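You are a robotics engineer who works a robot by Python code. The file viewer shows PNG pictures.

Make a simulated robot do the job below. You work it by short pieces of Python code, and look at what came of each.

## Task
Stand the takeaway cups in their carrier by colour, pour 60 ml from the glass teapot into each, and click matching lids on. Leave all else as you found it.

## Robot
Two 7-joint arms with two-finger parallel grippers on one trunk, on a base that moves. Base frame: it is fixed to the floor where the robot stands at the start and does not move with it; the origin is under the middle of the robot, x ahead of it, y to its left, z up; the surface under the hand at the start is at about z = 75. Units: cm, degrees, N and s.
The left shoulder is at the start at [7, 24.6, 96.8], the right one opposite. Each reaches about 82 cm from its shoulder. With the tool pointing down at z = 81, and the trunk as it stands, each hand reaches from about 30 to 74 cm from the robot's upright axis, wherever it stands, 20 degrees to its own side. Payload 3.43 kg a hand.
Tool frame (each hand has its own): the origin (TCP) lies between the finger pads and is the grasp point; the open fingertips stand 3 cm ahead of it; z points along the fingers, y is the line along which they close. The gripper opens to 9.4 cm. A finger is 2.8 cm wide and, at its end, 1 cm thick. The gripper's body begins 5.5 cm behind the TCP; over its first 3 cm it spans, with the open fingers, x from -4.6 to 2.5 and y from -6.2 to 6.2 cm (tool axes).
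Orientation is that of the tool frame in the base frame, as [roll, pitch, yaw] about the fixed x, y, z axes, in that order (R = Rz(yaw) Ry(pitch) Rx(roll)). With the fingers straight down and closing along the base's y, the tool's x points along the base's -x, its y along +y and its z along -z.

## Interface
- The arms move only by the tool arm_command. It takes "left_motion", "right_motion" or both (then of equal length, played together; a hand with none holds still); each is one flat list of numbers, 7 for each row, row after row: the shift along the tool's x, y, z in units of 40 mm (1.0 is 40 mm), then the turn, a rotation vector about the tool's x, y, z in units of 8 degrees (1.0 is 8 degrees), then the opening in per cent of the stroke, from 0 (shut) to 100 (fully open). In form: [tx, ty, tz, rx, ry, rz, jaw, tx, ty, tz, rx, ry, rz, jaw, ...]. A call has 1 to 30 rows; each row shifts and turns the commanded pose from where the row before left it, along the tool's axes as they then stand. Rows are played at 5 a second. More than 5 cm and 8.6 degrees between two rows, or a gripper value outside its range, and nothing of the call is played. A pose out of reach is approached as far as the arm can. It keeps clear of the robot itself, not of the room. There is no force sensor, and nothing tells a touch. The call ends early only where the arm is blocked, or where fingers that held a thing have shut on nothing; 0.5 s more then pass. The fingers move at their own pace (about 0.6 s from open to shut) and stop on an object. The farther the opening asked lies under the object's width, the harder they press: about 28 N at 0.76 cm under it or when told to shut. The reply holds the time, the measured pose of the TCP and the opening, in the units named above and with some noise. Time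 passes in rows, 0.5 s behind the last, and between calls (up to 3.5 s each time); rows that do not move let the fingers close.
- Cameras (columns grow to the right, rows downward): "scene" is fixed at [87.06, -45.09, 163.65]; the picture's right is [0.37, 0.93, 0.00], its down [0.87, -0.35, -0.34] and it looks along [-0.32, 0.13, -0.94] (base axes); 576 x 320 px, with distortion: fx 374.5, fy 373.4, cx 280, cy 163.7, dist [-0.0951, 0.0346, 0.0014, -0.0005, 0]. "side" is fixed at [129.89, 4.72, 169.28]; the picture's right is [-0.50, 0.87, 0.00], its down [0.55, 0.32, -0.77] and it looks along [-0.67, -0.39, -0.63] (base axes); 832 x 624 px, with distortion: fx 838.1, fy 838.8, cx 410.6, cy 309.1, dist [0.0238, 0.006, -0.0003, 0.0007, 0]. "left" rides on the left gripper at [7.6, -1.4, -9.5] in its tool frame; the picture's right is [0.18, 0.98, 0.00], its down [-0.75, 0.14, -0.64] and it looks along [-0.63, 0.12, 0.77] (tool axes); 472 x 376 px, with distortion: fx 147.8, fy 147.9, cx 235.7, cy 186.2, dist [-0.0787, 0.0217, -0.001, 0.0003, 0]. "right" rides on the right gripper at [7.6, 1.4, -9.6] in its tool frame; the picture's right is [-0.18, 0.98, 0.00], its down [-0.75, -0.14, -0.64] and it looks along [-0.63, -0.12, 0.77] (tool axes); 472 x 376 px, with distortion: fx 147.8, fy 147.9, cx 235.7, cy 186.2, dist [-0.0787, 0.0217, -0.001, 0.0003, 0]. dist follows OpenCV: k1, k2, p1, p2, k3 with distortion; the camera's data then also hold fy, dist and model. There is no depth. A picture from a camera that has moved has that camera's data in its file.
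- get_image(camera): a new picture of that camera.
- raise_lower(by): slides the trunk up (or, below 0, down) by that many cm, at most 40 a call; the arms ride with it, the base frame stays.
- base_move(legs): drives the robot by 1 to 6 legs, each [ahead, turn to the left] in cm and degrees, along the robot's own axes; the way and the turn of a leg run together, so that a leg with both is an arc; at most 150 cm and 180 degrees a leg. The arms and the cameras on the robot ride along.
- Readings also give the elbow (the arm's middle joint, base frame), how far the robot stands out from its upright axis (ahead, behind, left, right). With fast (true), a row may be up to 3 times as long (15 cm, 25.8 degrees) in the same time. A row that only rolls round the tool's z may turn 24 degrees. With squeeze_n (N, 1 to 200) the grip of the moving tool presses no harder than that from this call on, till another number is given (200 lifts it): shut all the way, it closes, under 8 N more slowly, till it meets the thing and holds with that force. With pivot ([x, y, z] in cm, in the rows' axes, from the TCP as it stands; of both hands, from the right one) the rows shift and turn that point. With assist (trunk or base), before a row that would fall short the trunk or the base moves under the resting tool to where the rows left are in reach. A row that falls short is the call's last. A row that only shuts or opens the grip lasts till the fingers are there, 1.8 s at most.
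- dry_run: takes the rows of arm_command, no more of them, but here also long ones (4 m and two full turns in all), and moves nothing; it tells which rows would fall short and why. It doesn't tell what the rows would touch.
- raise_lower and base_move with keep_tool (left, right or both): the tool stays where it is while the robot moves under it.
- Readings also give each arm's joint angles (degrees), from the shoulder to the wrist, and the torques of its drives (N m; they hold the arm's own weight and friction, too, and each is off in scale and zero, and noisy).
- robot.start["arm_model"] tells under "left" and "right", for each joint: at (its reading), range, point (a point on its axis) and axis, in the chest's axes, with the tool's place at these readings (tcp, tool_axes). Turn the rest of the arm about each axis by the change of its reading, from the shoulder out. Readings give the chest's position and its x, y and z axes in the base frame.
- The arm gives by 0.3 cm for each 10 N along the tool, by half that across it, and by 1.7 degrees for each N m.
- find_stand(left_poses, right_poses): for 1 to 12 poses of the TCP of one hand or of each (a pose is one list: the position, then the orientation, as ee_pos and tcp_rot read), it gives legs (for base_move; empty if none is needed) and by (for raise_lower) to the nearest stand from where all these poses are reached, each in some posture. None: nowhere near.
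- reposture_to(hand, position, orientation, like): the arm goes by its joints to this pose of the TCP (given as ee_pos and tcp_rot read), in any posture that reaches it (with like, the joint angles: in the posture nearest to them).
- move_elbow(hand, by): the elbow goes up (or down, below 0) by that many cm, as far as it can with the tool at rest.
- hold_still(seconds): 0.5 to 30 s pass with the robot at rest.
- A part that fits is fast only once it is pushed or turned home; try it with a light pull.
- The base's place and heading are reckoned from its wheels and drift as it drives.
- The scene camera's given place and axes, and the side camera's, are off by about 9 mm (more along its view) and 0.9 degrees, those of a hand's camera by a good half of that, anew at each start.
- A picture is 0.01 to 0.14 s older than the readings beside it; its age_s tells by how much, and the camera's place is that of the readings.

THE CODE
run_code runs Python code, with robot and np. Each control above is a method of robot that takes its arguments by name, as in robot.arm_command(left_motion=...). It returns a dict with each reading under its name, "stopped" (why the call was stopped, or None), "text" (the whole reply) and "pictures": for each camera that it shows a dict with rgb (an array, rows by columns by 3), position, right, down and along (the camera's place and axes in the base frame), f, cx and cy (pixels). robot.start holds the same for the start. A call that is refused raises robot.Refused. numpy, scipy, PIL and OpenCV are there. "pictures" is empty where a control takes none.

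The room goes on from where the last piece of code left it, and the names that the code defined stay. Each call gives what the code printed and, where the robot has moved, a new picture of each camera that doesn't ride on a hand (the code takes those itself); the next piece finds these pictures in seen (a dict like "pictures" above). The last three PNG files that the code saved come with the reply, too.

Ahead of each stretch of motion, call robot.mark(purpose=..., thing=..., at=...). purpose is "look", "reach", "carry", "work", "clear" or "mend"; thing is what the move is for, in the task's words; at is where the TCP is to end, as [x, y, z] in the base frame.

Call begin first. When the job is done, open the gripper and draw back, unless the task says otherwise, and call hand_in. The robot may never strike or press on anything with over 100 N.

Request:
begin()

```text
The code runs in /workdir/runs/start0.
time: 0.0
left_ee_pos: [50.98, -8.25, 102.81]
left_tcp_rot: [179.9, 0.1, -179.9]
left_finger_gap: 9.42
left_joint angles: [128.2, -11.3, 71.5, 42.8, 89.1, 126.6, -172.5]
left_joint torques: [16.81, 9.24, 5.51, -7.85, 0.09, 0.07, 0.11]
left_elbow: [29.79, 16.33, 113.35]
right_ee_pos: [37.98, -42.72, 103.35]
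right_tcp_rot: [179.9, 0.0, 180.0]
right_finger_gap: 9.38
right_joint angles: [169.6, -15.2, -44.6, 101.9, 48.2, -98.1, -16.6]
right_joint torques: [8.37, -4.05, -2.17, -10.21, -0.05, 0.04, -0.02]
right_elbow: [14.33, -19.23, 124.33]
trunk travel left (down, up): [-54.8, 29.2]
robot x, y, heading: [-0.14, 0.33, 0.0]
stands out: [56.5, 27.2, 31.0, 48.9]
chest position: [0.05, 0.04, 96.81]
chest axes: [[1.0, 0.0, -0.0001], [0.0, 1.0, 0.0001], [0.0001, -0.0001, 1.0]]
at 0 s; pictures: scene, side
```

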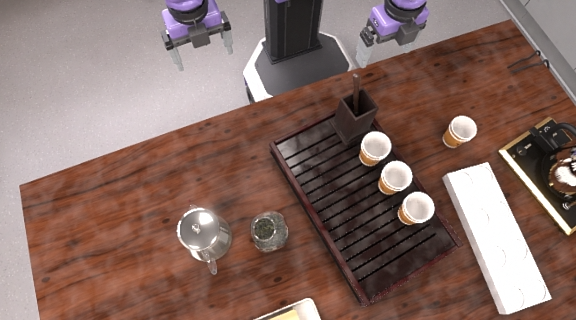

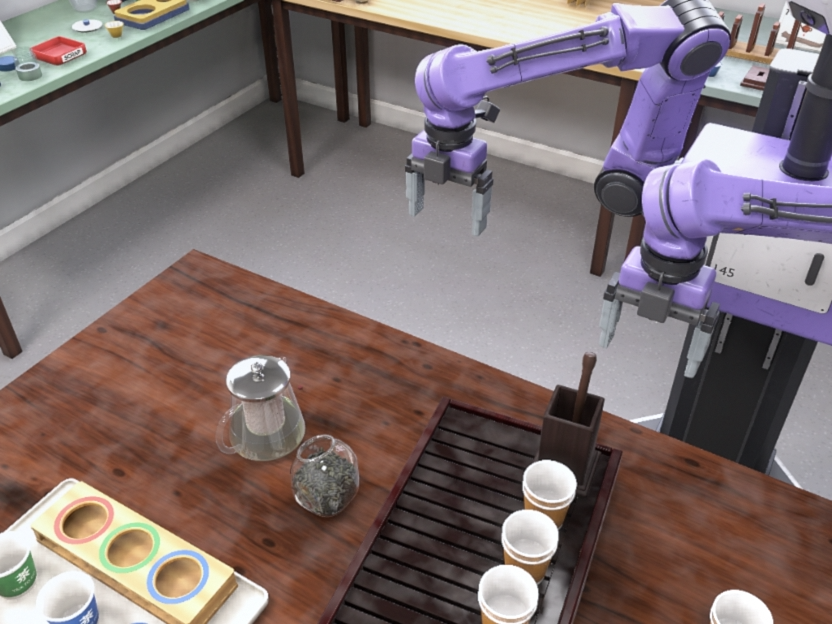

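```python
from PIL import Image
import cv2, json
print(robot.start.keys())
print(robot.start['arm_model'])
print([m for m in dir(robot) if not m.startswith('_')])
P={}
for c in ['scene','side','left','right']:
    r=robot.get_image(camera=c)
    P[c]=r['pictures'][c]
    print(c,{k:v for k,v in P[c].items() if k!='rgb'})
def sv(p,name,s=2,box=None):
    im=Image.fromarray(p['rgb'] if isinstance(p,dict) else p)
    if box: im=im.crop(box)
    im=im.resize((int(im.width*s),int(im.height*s)),Image.LANCZOS); im.save(name)
sv(P['left'],'l.png');sv(P['right'],'r.png');sv(P['scene'],'s.png',2.5)
```

```text
dict_keys(['stopped', 'text', 'time', 'left_ee_pos', 'left_tcp_rot', 'left_finger_gap', 'left_joint angles', 'left_joint torques', 'left_elbow', 'right_ee_pos', 'right_tcp_rot', 'right_finger_gap', 'right_joint angles', 'right_joint torques', 'right_elbow', 'trunk travel left (down, up)', 'robot x, y, heading', 'stands out', 'chest position', 'chest axes', 'pictures', 'arm_model'])
{'left': {'at': [128.22, -11.34, 71.47, 42.79, 89.08, 126.6, -172.46], 'range': [[-66.0, 170.0], [-23.0, 147.0], [-147.0, 147.0], [2.0, 144.0], [-164.0, 164.0], [-164.0, 164.0], [-172.0, 172.0]], 'point': [[6.99, 17.72, 0.01], [6.99, 24.64, 0.0], [13.68, 22.94, 5.27], [29.44, 16.2, 16.49], [37.3, 9.52, 20.62], [50.93, -8.12, 25.11], [50.93, -8.12, 19.61]], 'axis': [[0.0, -1.0, 0.0001], [-0.6187, 0.0001, 0.7856], [-0.7703, 0.1965, -0.6067], [0.6357, 0.3115, -0.7063], [-0.5994, 0.7757, -0.1974], [0.1124, 0.8589, 0.4997], [-0.0001, 0.0005, 1.0]], 'slides': [False, False, False, False, False, False, False], 'tcp': [50.93, -8.13, 6.11], 'tool_axes': [[-1.0, -0.0014, -0.0001], [-0.0013, 1.0, -0.0005], [0.0001, -0.0005, -1.0]]}, 'right': {'at': [169.6, -15.19, -44.65, 101.94, 48.22, -98.07, -16.56], 'range':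 [[-66.0, 170.0], [-23.0, 147.0], [-147.0, 147.0], [2.0, 144.0], [-164.0, 164.0], [-164.0, 164.0], [-172.0, 172.0]], 'point': [[6.99, -17.69, 0.01], [6.99, -24.61, 0.01], [8.5, -22.34, 8.26], [14.2, -19.03, 27.65], [22.45, -26.37, 28.89], [37.94, -42.7, 25.6], [37.94, -42.7, 20.1]], 'axis': [[0.0, -1.0, 0.0001], [0.9836, 0.0, -0.1804], [0.1741, 0.2622, 0.9492], [0.6576, 0.6865, -0.3103], [0.6811, -0.7177, -0.1445], [-0.2466, -0.8302, -0.5], [0.0002, -0.0003, -1.0]], 'slides': [False, False, False, False, False, False, False], 'tcp': [37.94, -42.7, 6.6], 'tool_axes': [[-1.0, 0.0, -0.0002], [0.0, 1.0, -0.0003], [0.0002, -0.0003, -1.0]]}}
['Refused', 'start']
scene {'position': array([ 87.06, -45.09, 163.65]), 'right': array([0.3674, 0.9301, 0.    ]), 'down': array([ 0.8745, -0.3454, -0.3406]), 'along': array([-0.3168,  0.1251, -0.9402]), 'f': 374.5, 'cx': 280.0, 'cy': 163.7, 'fy': 373.4, 'dist': array([-0.0951,  0.0346,  0.0014, -0.0005,  0.    ]), 'model': 'radial', 'age_s': 0.06}
side {'position': array([129.89,   4.72, 169.28]), 'right': array([-0.4992,  0.8665,  0.    ]), 'down': array([ 0.549 ,  0.3163, -0.7737]), 'along': array([-0.6704, -0.3862, -0.6336]), 'f': 838.1, 'cx': 410.6, 'cy': 309.1, 'fy': 838.8, 'dist': array([ 0.0238,  0.006 , -0.0003,  0.0007,  0.    ]), 'model': 'radial', 'age_s': 0.078}
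left {'position': array([ 43.4 ,  -9.59, 112.46]), 'right': array([-1.849e-01,  9.828e-01, -6.000e-04]), 'down': array([0.7529, 0.1421, 0.6427]), 'along': array([ 0.6317,  0.1185, -0.7661]), 'f': 147.8, 'cx': 235.7, 'cy': 186.2, 'fy': 147.9, 'dist': array([-0.0787,  0.0217, -0.001 ,  0.0003,  0.    ]), 'model': 'radial', 'age_s': 0.041}
right {'position': array([ 30.43, -41.32, 113.02]), 'right': array([ 1.826e-01,  9.832e-01, -6.000e-04]), 'down': array([ 0.754 , -0.1396,  0.6419]), 'along': array([ 0.631 , -0.1175, -0.7668]), 'f': 147.8, 'cx': 235.7, 'cy': 186.2, 'fy': 147.9, 'dist': array([-0.0787,  0.0217, -0.001 ,  0.0003,  0.    ]), 'model': 'radial', 'age_s': 0.014}
at 0 s; pictures: l.png, r.png, s.png
```

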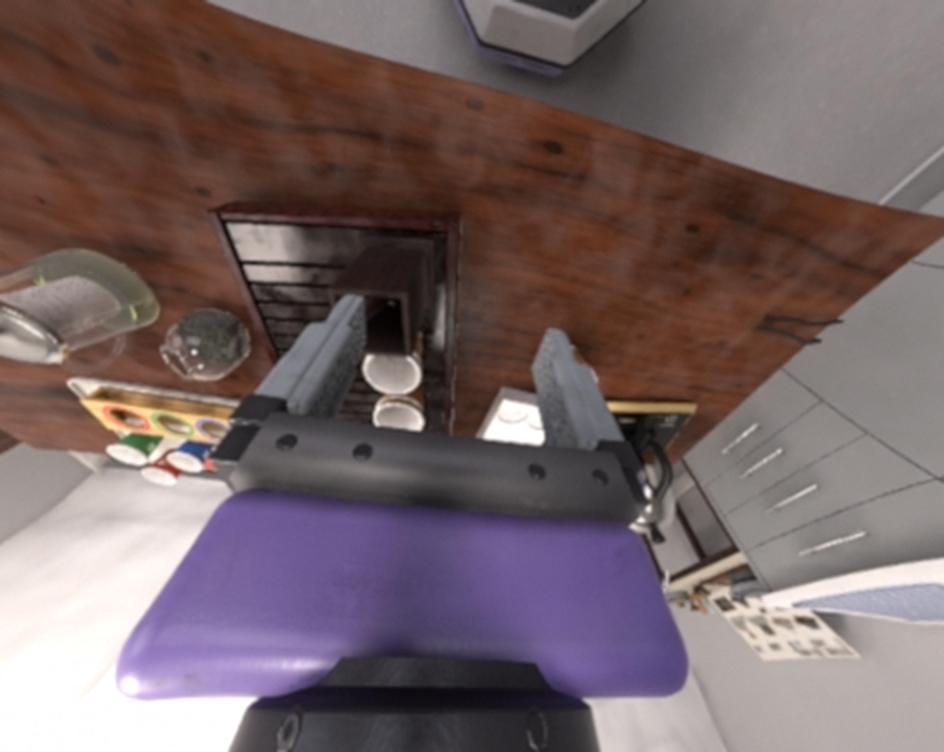

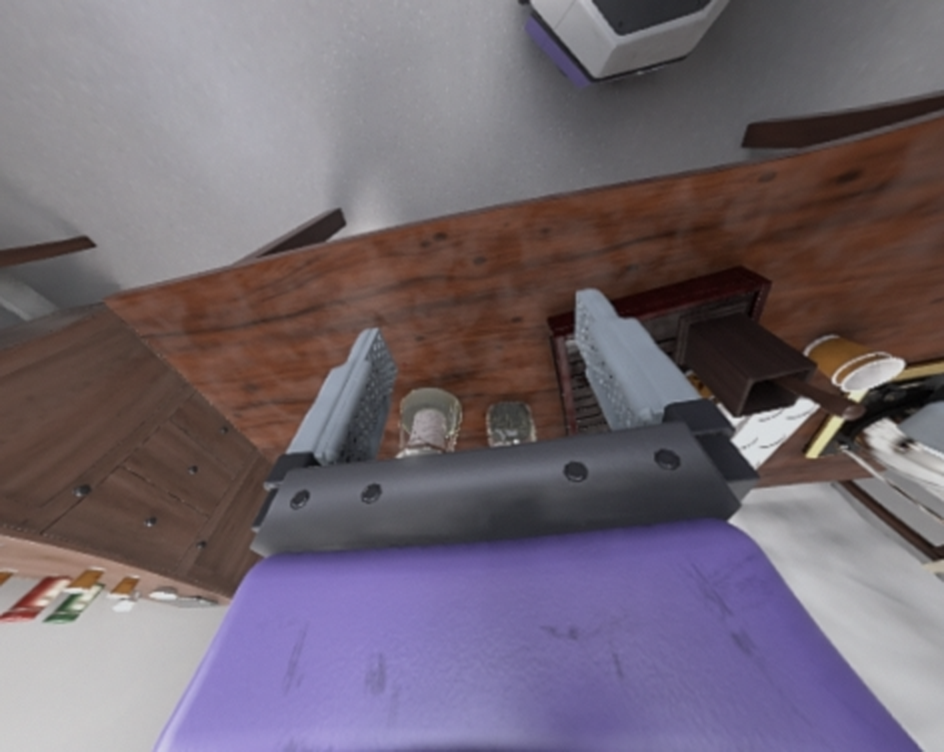

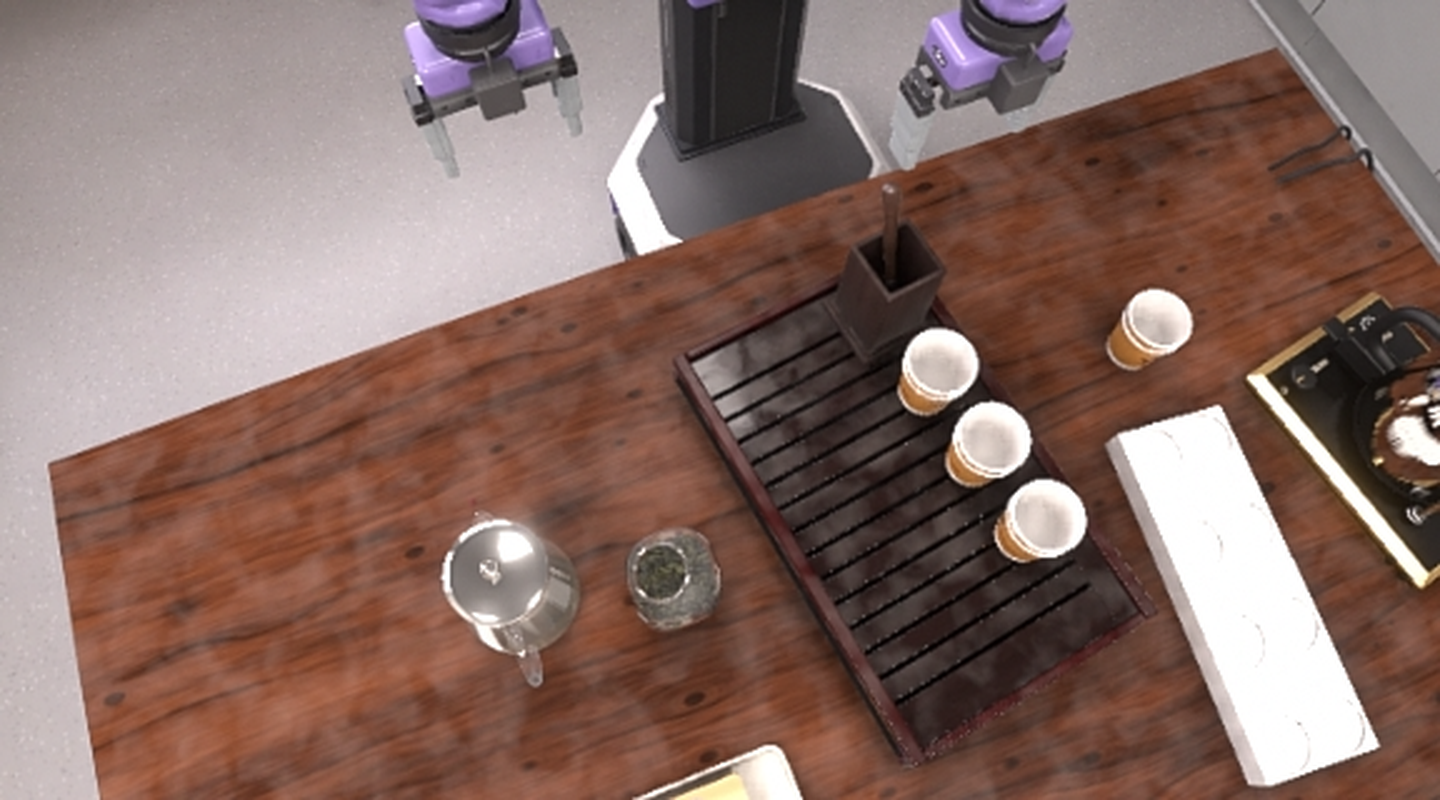

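```python
def K(p): return np.array([[p['f'],0,p['cx']],[0,p['fy'],p['cy']],[0,0,1.]])
def Rc(p): return np.array([p['right'],p['down'],p['along']]).T
def ray(p,u,v):
    q=cv2.undistortPointsIter(np.array([[[u,v]]],float),K(p),np.array(p['dist'],float),None,None,(3,100,1e-9))[0,0]
    d=Rc(p)@np.array([q[0],q[1],1]); return np.array(p['position'],float),d/np.linalg.norm(d)
def onz(p,u,v,z):
    o,d=ray(p,u,v); return o+d*(z-o[2])/d[2]
def proj(p,X):
    X=np.atleast_2d(np.array(X,float)); Xc=(X-p['position'])@Rc(p)
    return cv2.projectPoints(Xc,np.zeros(3),np.zeros(3),K(p),np.array(p['dist'],float))[0][:,0]
def tri(*obs):
    A=np.zeros((3,3));b=np.zeros(3);rs=[]
    for p,u,v in obs:
        o,d=ray(p,u,v);M=np.eye(3)-np.outer(d,d);A+=M;b+=M@o;rs.append((o,M))
    X=np.linalg.solve(A,b);return X,[round(float(np.linalg.norm(M@(X-o))),2) for o,M in rs]
np.set_printoptions(precision=2,suppress=True,linewidth=150)
S=P['side'];C=P['scene']
print('table corner',onz(S,193,249,75),onz(C,19.5,185.5,75),onz(C,510,20,75),onz(C,40,319,75), tri((S,193,249),(C,19.5,185.5)))
print('knob',tri((S,257,367),(C,195.5,228)))
for n,u,v,z in [('red',84,520,80),('green',130,547,80),('blue',178,576,80),('gcup',5,552,83),('bcup',65,596,83),('jar',325,485,78)]:
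    print(n,onz(S,u,v,z))
sv(S,'a.png',4,(0,440,300,624));sv(S,'b.png',5,(190,330,390,530));sv(P['left'],'c.png',8,(0,110,140,260))
```

```text
table corner [ 35.29 -98.57  75.  ] [ 38.12 -97.6   75.  ] [39.17 50.24 75.  ] [ 72.13 -97.93  75.  ] (array([ 39.68, -94.86,  78.82]), [0.73, 0.73])
knob (array([ 68.49, -55.39,  90.76]), [0.55, 0.55])
red [ 93.28 -64.7   80.  ]
green [ 93.35 -56.66  80.  ]
blue [ 93.5  -48.67  80.  ]
gcup [102.42 -67.01  83.  ]
bcup [103.03 -56.28  83.  ]
jar [ 72.02 -42.13  78.  ]
at 0 s; pictures: a.png, b.png, c.png
```

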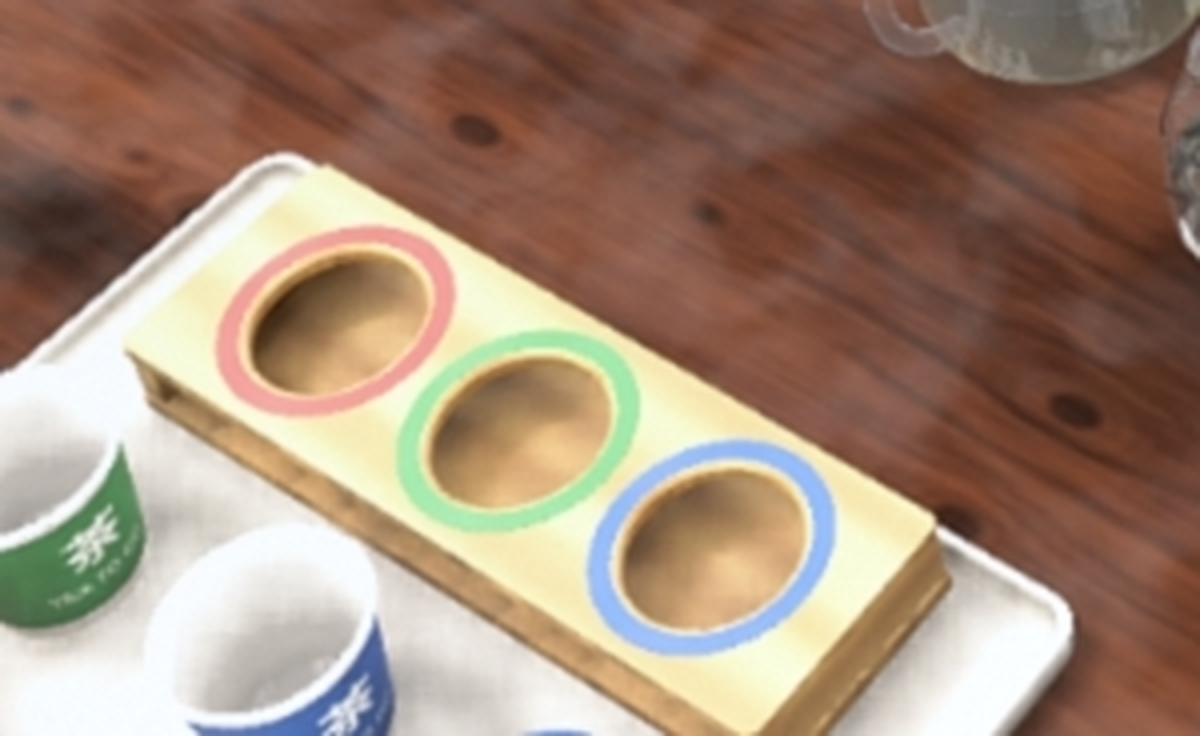

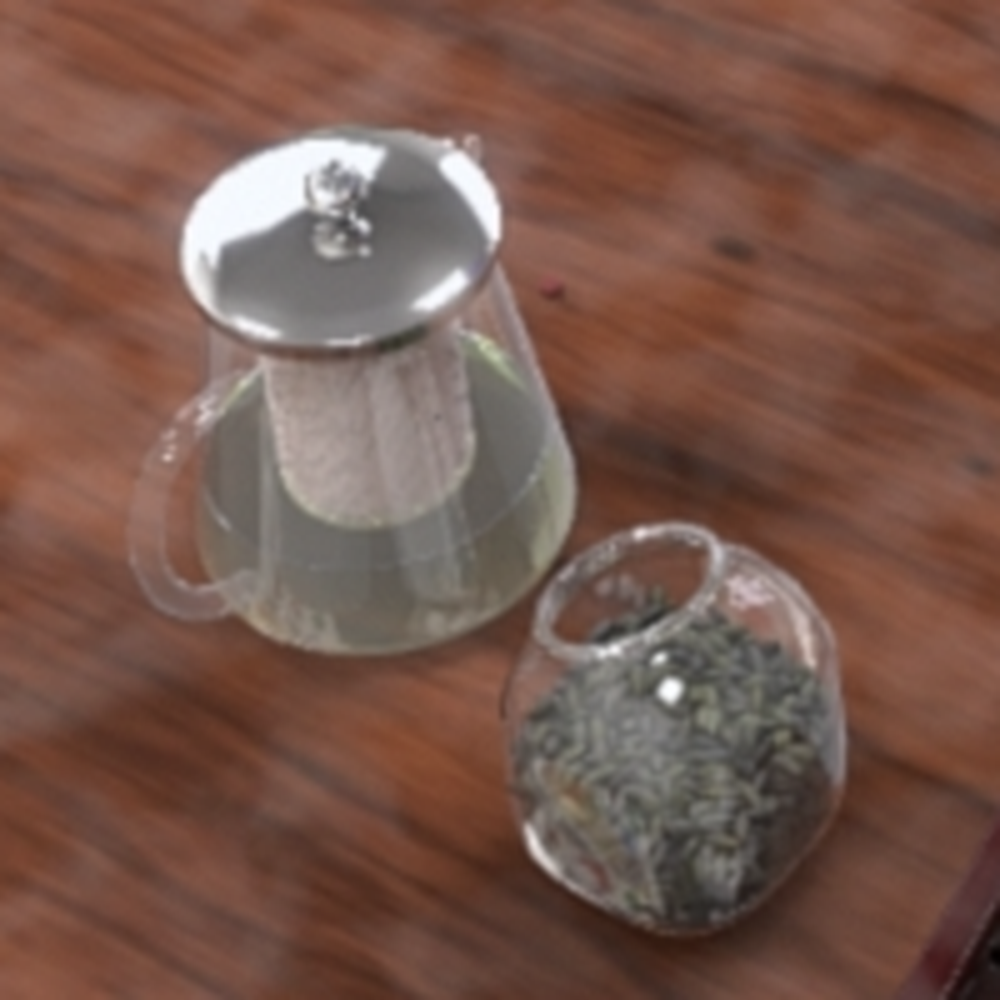

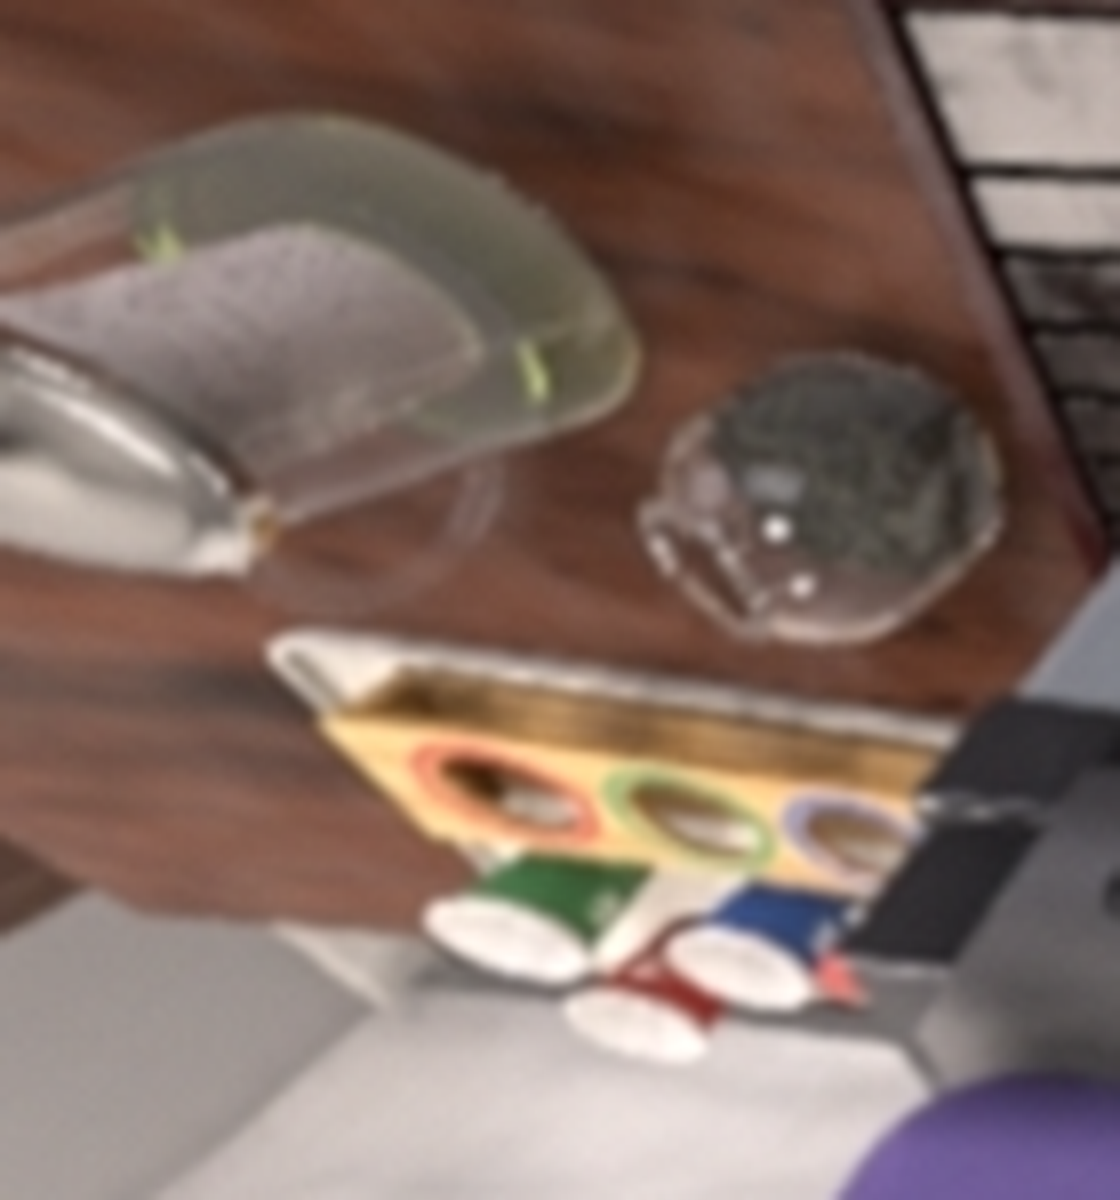

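```python
def projv(p,X):
    Xc=(X-p['position'])@Rc(p); z=Xc[...,2]
    x=Xc[...,0]/np.maximum(z,1e-3);y=Xc[...,1]/np.maximum(z,1e-3)
    k1,k2,p1,p2,k3=p['dist'];r2=x*x+y*y
    a=1+k1*r2+k2*r2*r2
    u=p['f']*(x*a+2*p1*x*y+p2*(r2+2*x*x))+p['cx'];v=p['fy']*(y*a+p1*(r2+2*y*y)+2*p2*x*y)+p['cy']
    u[z<=1e-2]=-99;v[z<=1e-2]=-99
    return np.clip(u,-999,9999).astype(np.float32),np.clip(v,-999,9999).astype(np.float32)
def ortho(p,z,x0,x1,y0,y1,s,g=50):
    # picture: right = +y, down = +x
    xs=x0+(np.arange(int((x1-x0)*s)))/s;ys=y0+(np.arange(int((y1-y0)*s)))/s
    X=np.stack(list(np.meshgrid(xs,ys,indexing='ij'))+[np.full((len(xs),len(ys)),z)],-1)
    u,v=projv(p,X);im=cv2.remap(p['rgb'],u,v,cv2.INTER_CUBIC);o=im.copy()
    for x in np.arange(np.ceil(x0/g)*g,x1,g):
        cv2.line(o,(0,int((x-x0)*s)),(9999,int((x-x0)*s)),(0,255,255),1)
    for y in np.arange(np.ceil(y0/g)*g,y1,g):
        cv2.line(o,(int((y-y0)*s),0),(int((y-y0)*s),9999),(0,255,255),1)
    im=cv2.addWeighted(im,.7,o,.3,0)
    for x in np.arange(np.ceil(x0/g)*g,x1,g): cv2.putText(im,'x%g'%x,(0,int((x-x0)*s)),0,.4,(255,0,0),1)
    for y in np.arange(np.ceil(y0/g)*g,y1,g): cv2.putText(im,'%g'%y,(int((y-y0)*s),10),0,.4,(255,0,0),1)
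    return im
sv(ortho(P['right'],0,-100,300,-350,100,2.3),'a.png',1)
sv(ortho(P['left'],0,-100,350,-350,150,2.1),'b.png',1)
sv(np.vstack([ortho(P['left'],75,20,160,-130,70,4,20),ortho(P['side'],0,-150,100,-300,100,2)]),'c.png',1)
```

```text
at 0 s; pictures: a.png, b.png, c.png
```

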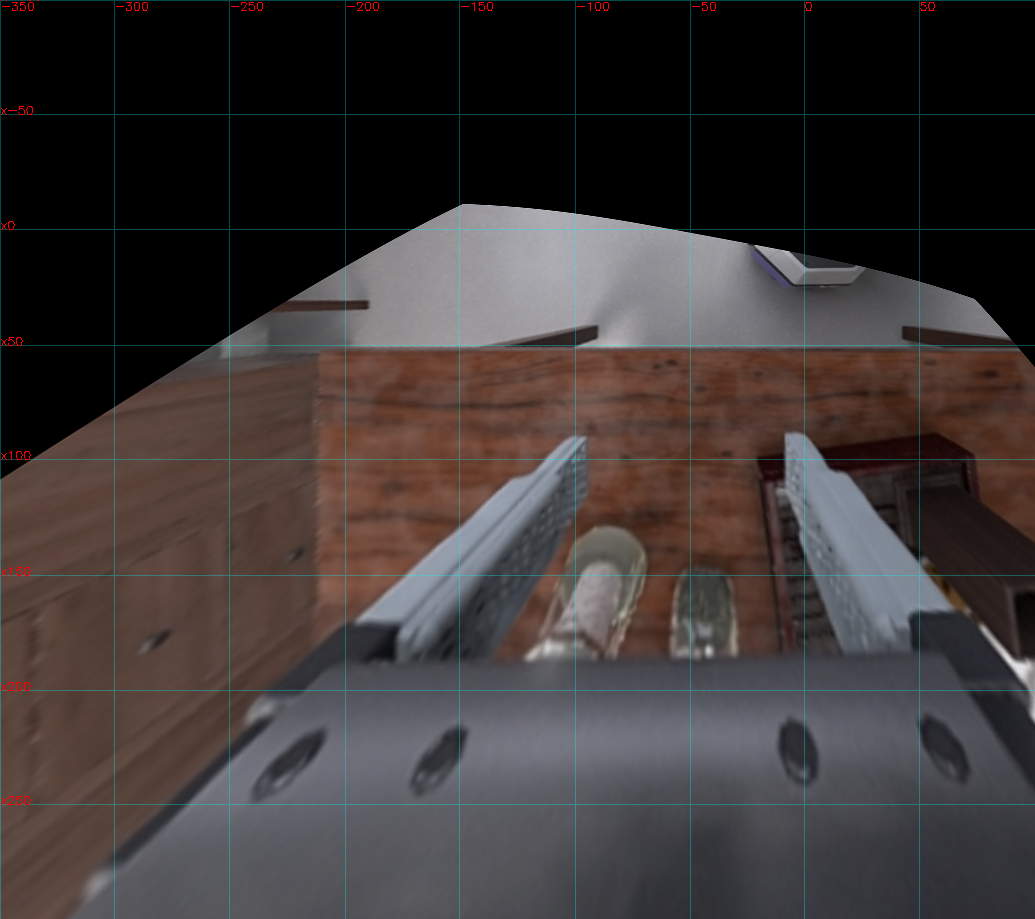

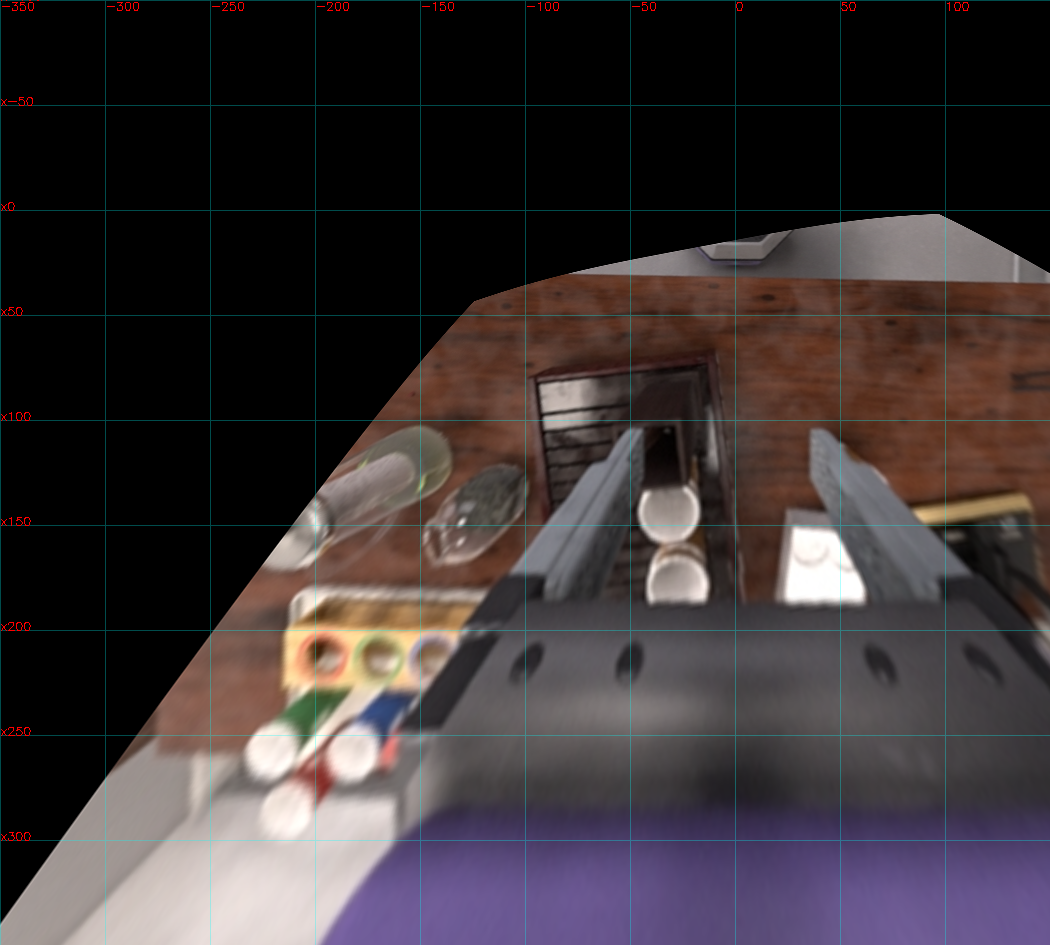

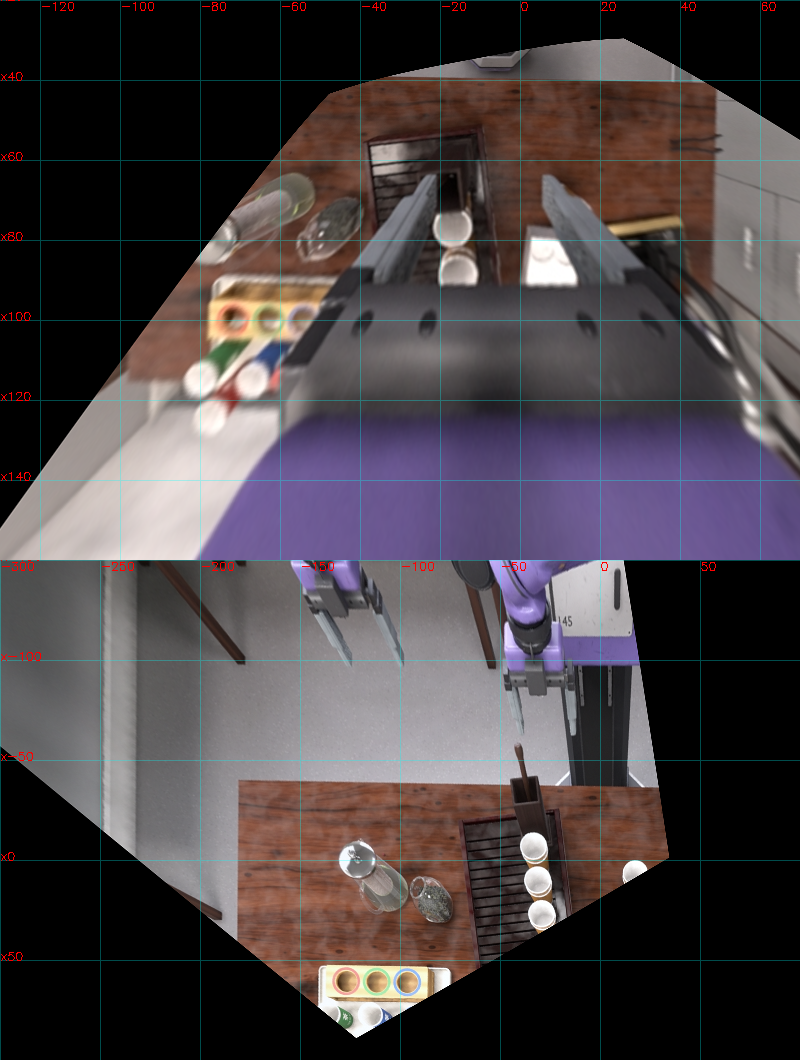

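```python
from scipy.spatial.transform import Rotation as Ro, Slerp
from scipy.optimize import least_squares
AM=robot.start['arm_model']
def fk(h,q,pts=False):
    m=AM[h];R=np.eye(3);t=np.zeros(3);ps=[];ax=[]
    for i in range(7):
        a=np.array(m['axis'][i]);a=a/np.linalg.norm(a);p=np.array(m['point'][i])
        ps.append(R@p+t);ax.append(R@a)
        Ri=Ro.from_rotvec(a*np.radians(q[i]-m['at'][i])).as_matrix()
        t=t+R@(p-Ri@p);R=R@Ri
    T=R@np.array(m['tcp'])+t;Rt=R@np.array(m['tool_axes']).T
    return (T,Rt,np.array(ps),np.array(ax)) if pts else (T,Rt)
def ik(h,p,R,q0,w=0.002):
    rg=np.array(AM[h]['range']);q0=np.clip(np.array(q0,float),rg[:,0]+.01,rg[:,1]-.01)
    def f(q):
        T,Rt=fk(h,q);return np.r_[T-p,Ro.from_matrix(Rt@R.T).as_rotvec()*30,w*(q-q0)]
    s=least_squares(f,q0,bounds=(rg[:,0],rg[:,1]));return s.x,np.linalg.norm(s.fun[:6])
def E(r): return Ro.from_euler('xyz',r,degrees=True).as_matrix()
def eul(R): return Ro.from_matrix(R).as_euler('xyz',degrees=True)
def Rz(a): return Ro.from_euler('z',a,degrees=True).as_matrix()
def Ry(a): return Ro.from_euler('y',a,degrees=True).as_matrix()
def Rx(a): return Ro.from_euler('x',a,degrees=True).as_matrix()
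DOWN=np.diag([-1.,1,-1])
print('stick',tri((S,590,356),(C,356,76)))
def ony(p,u,v,y):
    o,d=ray(p,u,v); return o+d*(y-o[1])/d[1]
print('bench leg',onz(S,14,354,0),'edge',ony(S,0,112,-186),ony(S,235,0,-186))
print('back bench legs',onz(S,297,175,0),onz(S,597,274,0))
sv(P['right'],'a.png',6,(0,100,170,376))
r=robot.get_image(camera='left');print(r.keys());print(r['text'])
r=robot.dry_run(right_motion=[0,5,0,0,0,0,100]);print(r['text'],r.keys())
```

```text
stick (array([ 52.61, -14.6 ,  98.62]), [0.5, 0.5])
bench leg [  28.06 -190.3     0.  ] edge [   9.74 -186.     71.28] [ -84.42 -186.     71.63]
back bench legs [ -99.27 -179.18    0.  ] [-96.51 -53.56   0.  ]
dict_keys(['stopped', 'text', 'taken', 'pictures'])
taken
right hand would fall short: row 1 (row 1: the arm would meet the robot's body; short by 17.6 cm and 0.0 degrees; another posture of the arm reaches the last pose; with assist the robot looks for a place from which the rows are in reach) dict_keys(['stopped', 'text', 'right hand would fall short', 'pictures'])
at 0 s; pictures: scene, side, a.png
```

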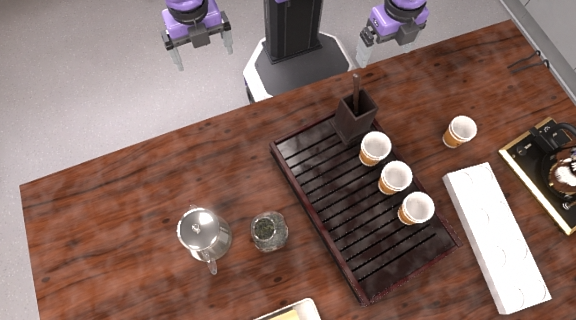

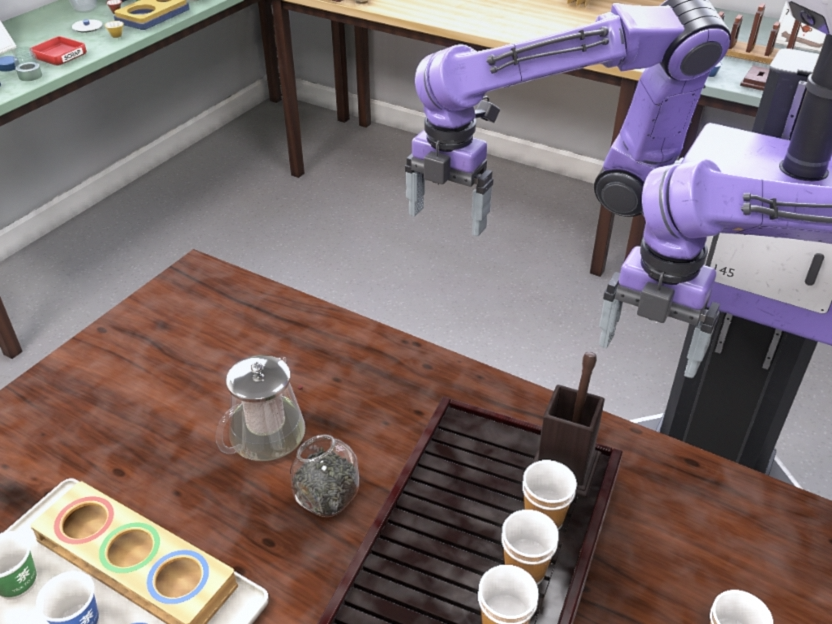

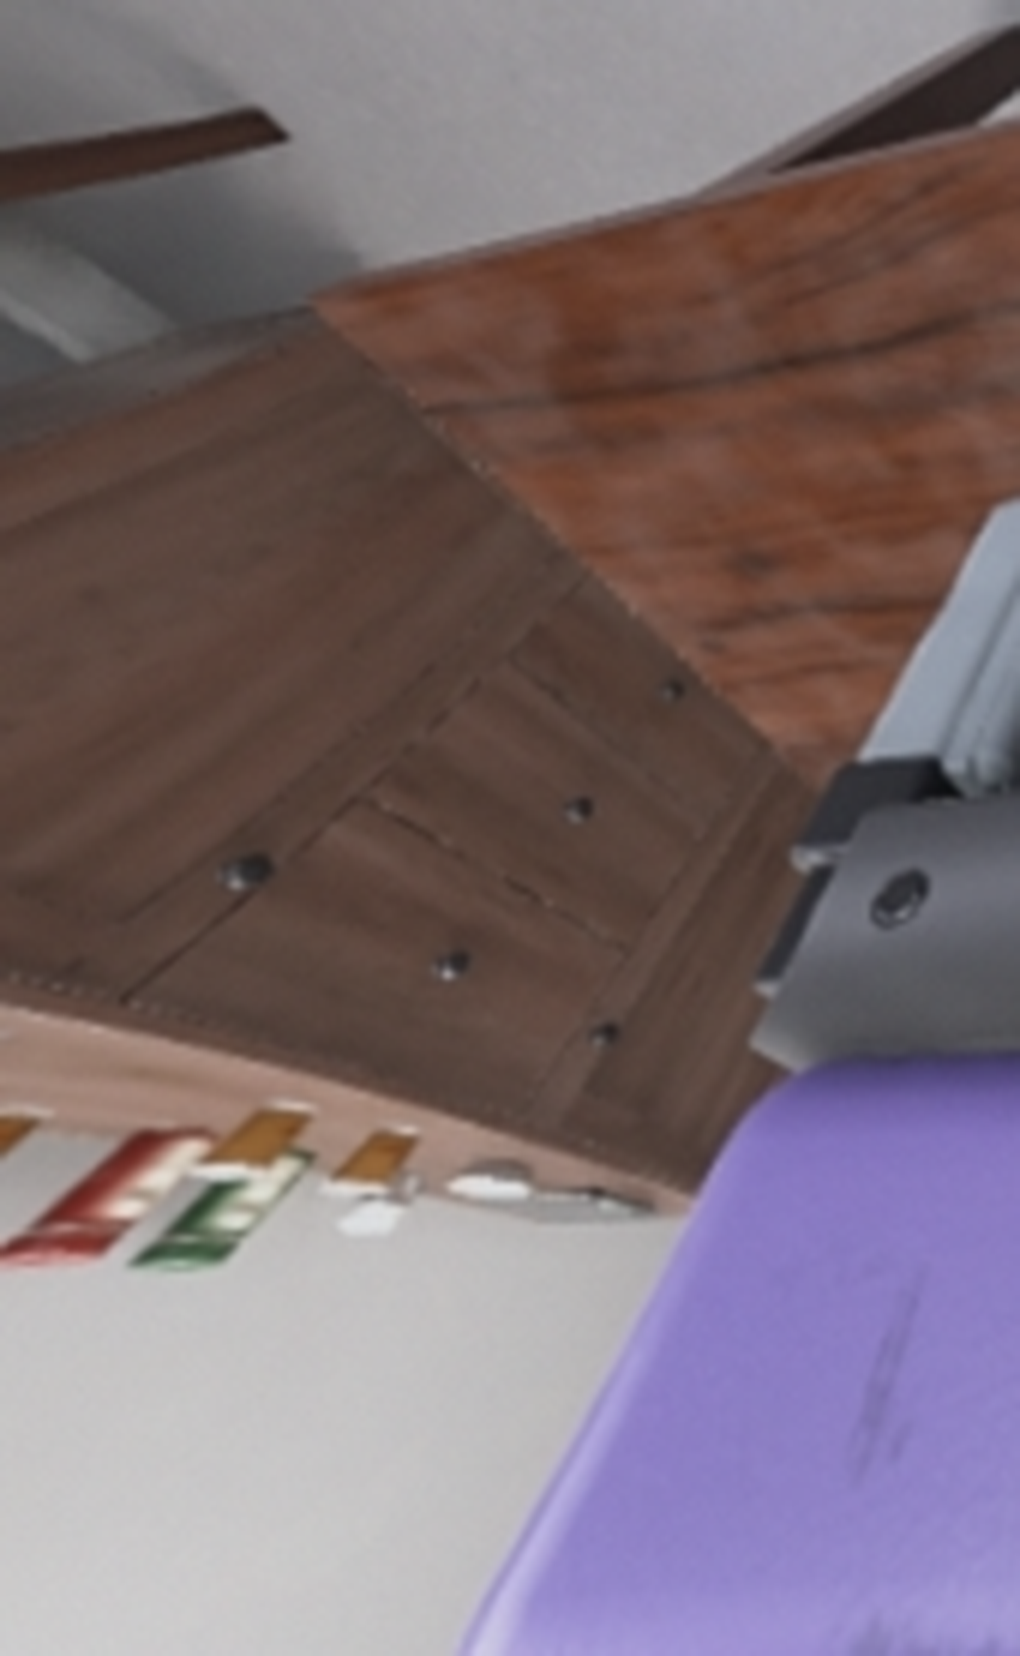

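```python
rng=np.random.default_rng(0)
def margin(h,q):
    rg=np.array(AM[h]['range']);return float(np.min(np.minimum(q-rg[:,0],rg[:,1]-q)))
def sols(h,p,R,n=25):
    rg=np.array(AM[h]['range']);out=[]
    for i in range(n):
        q,e=ik(h,p,R,rng.uniform(rg[:,0],rg[:,1]),0.0005)
        if e<0.1: out.append(q)
    return sorted(out,key=lambda q:-margin(h,q))
def toolR(yaw,dip,flip=False):
    # fingers point along heading yaw, dip degrees under the horizontal; camera under the hand (flip: on top)
    R=Rz(yaw)@Ry(dip-90)@DOWN
    return R@Rz(180) if flip else R
for H in (107,115):
  for h,p,R,nm in [('right',[53,3,85],Rz(90)@DOWN,'ring'),('right',[36,-5,82],Rz(90)@DOWN,'near'),('left',[69,-6,82],toolR(0,35),'pot'),('left',[50,5,99],toolR(-30,100),'pour')]:
    print(H,h,nm)
    for q in sols(h,np.array(p)-[0,0,H],R,16)[:4]: print('   ',q.round(0),round(margin(h,q)),fk(h,q,True)[2][3].round(0))
print(robot.find_stand(right_poses=[[93,-65,85,180,0,90],[93,-48,85,180,0,90],[110,-62,83,180,0,90],[110,-42,79,180,0,90]],left_poses=[[77,-56,82]+list(eul(toolR(180,35)))])['text'])
```

```text
107 right ring
    [101.   6.  70.  73. -47. -90.  -0.] 29 [ 36. -25.   5.]
    [ 65.   3. 119.  73.   7. 135.  98.] 26 [ 34. -24. -11.]
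    [108.   2.  60.  73. -39. -82.  -6.] 25 [ 35. -23.   8.]
    [ 60.  -0. 126.  73.  -8. 143.  89.] 21 [ 33. -22. -13.]
107 right near
    [114.  25.  58. 122. -61. -72.  19.] 22 [ 33. -35.  10.]
    [ 90.  33.  80. 122. -66. -98.  29.] 22 [ 33. -38.  -1.]
    [  81.   34.   88.  122.  -67. -106.   32.] 22 [ 32. -38.  -4.]
    [  80.   34.   88.  122.  -67. -107.   33.] 22 [ 32. -38.  -4.]
107 left pot
    [  81.   -2.   77.   58.   13.   68. -112.] 21 [35. 21. -5.]
    [  89.   -4.   64.   58.   24.   63. -103.] 19 [36. 20. -2.]
    [  91.   -6.   60.   58. -120.  -61.  112.] 17 [36. 19. -1.]
    [100. -12.  43.  58.  44.  52. -90.] 11 [35. 16.  3.]
107 left pour
    [ 126.   13.   59.   80.  -14. -106.   57.] 36 [31. 29. 16.]
    [ 127.   12.   58.   80.  -13. -105.   55.] 35 [31. 28. 16.]
    [  94.   18.  102.   80.  -23. -147.   93.] 17 [35. 31.  3.]
    [147. -11.  24.  80.  21. -90.  24.] 12 [25. 18. 22.]
115 right ring
    [ 82.   7.  82.  69.  57.  95. 125.] 30 [ 36. -25.  -4.]
    [  58.    2.  118.   69.  -87. -123.    8.] 25 [ 32. -23. -14.]
    [ 58.   2. 118.  69.   7. 123. 103.] 25 [ 32. -23. -14.]
    [ 96.   2.  61.  69.  85.  78. 130.] 25 [ 36. -23.   2.]
115 right near
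    [ 80.  31.  75. 117. -80. -91.  26.] 27 [ 33. -37.  -5.]
    [106.  19.  51. 117. -74. -62.  20.] 27 [ 35. -32.   6.]
    [ 26.  22. 126. 117. -22. 146.  96.] 18 [ 21. -33. -24.]
    [ 26.  22. 126. 117. -22. 146.  96.] 18 [ 21. -33. -24.]
115 left pot
    [  76.   -9.   65.   45.   17.   57. -100.] 14 [34. 17. -8.]
    [  82.  -12.   52.   45. -125.  -53.  115.] 11 [34. 16. -6.]
    [ 87. -18.  36.  45.  42.  47. -85.] 5 [34. 14. -4.]
    [ 88. -19.  34.  45.  44.  46. -84.] 4 [34. 14. -3.]
115 left pour
    [120.  12.  55.  83. -23. -94.  53.] 35 [33. 28. 13.]
    [  83.   19.  103.   83.  -39. -139.   87.] 25 [35. 31. -3.]
    [ 89.  20.  95.  83.  48. 130. 167.] 5 [35. 32. -0.]
    [143. -23.  13.  83.  31. -77.  10.] 0 [25. 13. 19.]
legs: None
by: None
at 0 s; pictures: scene, side
```

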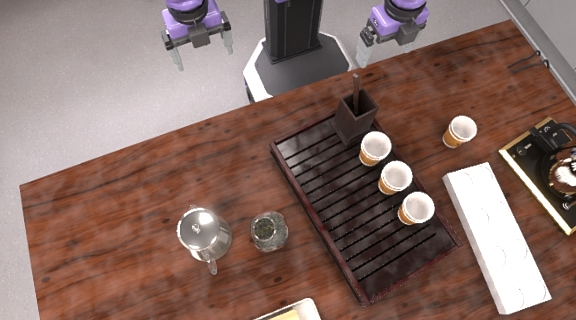

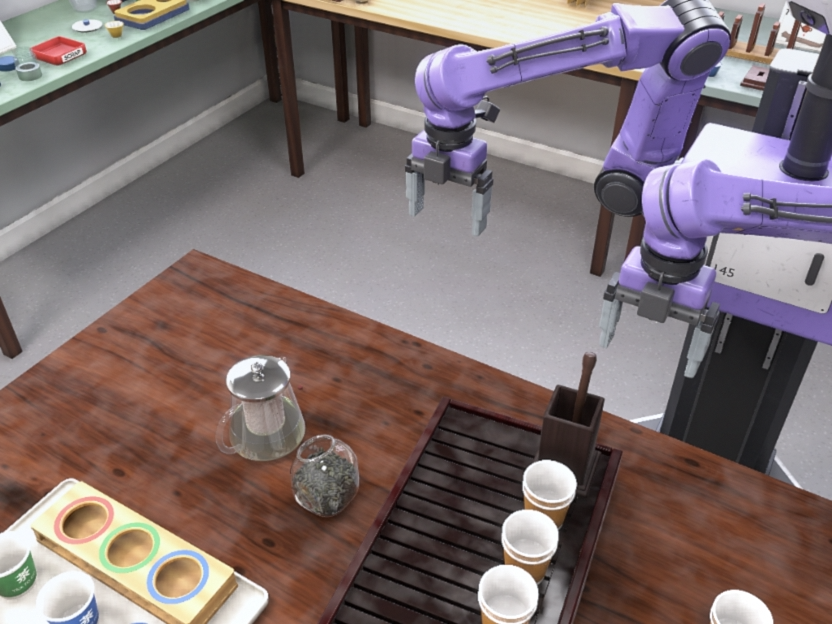

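```python
P0=dict(P)
robot.mark(purpose='reach',thing='takeaway cups',at=[108,-19,115])
r=robot.raise_lower(by=12);print(r['stopped'],r['left_ee_pos'])
r=robot.base_move(legs=[[0,-90],[96,0]]);print(r['text'])
def pic(c): return robot.get_image(camera=c)['pictures'][c]
L=pic('left');Rr=pic('right')
sv(L,'l.png');sv(Rr,'r.png');sv(ortho(L,0,-100,300,-300,0,2.3),'a.png',1)
```

```text
None [50.99, -8.18, 114.77]
time: 11.0
left_ee_pos: [-8.67, -148.66, 115.0]
left_tcp_rot: [180.0, 0.0, 89.8]
left_finger_gap: 9.42
left_joint angles: [128.2, -11.3, 71.6, 42.8, 88.9, 126.7, -172.5]
left_joint torques: [17.19, 10.19, 5.07, -7.36, 0.04, -0.05, 0.1]
left_elbow: [15.8, -127.48, 125.36]
right_ee_pos: [-43.17, -135.62, 115.39]
right_tcp_rot: [-180.0, 0.0, 89.8]
right_finger_gap: 9.38
right_joint angles: [169.7, -15.1, -44.6, 101.9, 48.1, -98.1, -16.4]
right_joint torques: [8.82, -4.69, -2.21, -10.12, -0.01, 0.12, -0.08]
right_elbow: [-19.48, -111.78, 136.22]
trunk travel left (down, up): [-66.8, 17.2]
robot x, y, heading: [-0.56, -97.87, -90.4]
stands out: [56.4, 27.2, 31.0, 49.0]
chest position: [-0.14, -97.85, 108.76]
chest axes: [[-0.0051, -1.0, 0.0007], [1.0, -0.0051, 0.0001], [-0.0001, 0.0007, 1.0]]
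at 11 s; pictures: scene, side, l.png, r.png, a.png
```

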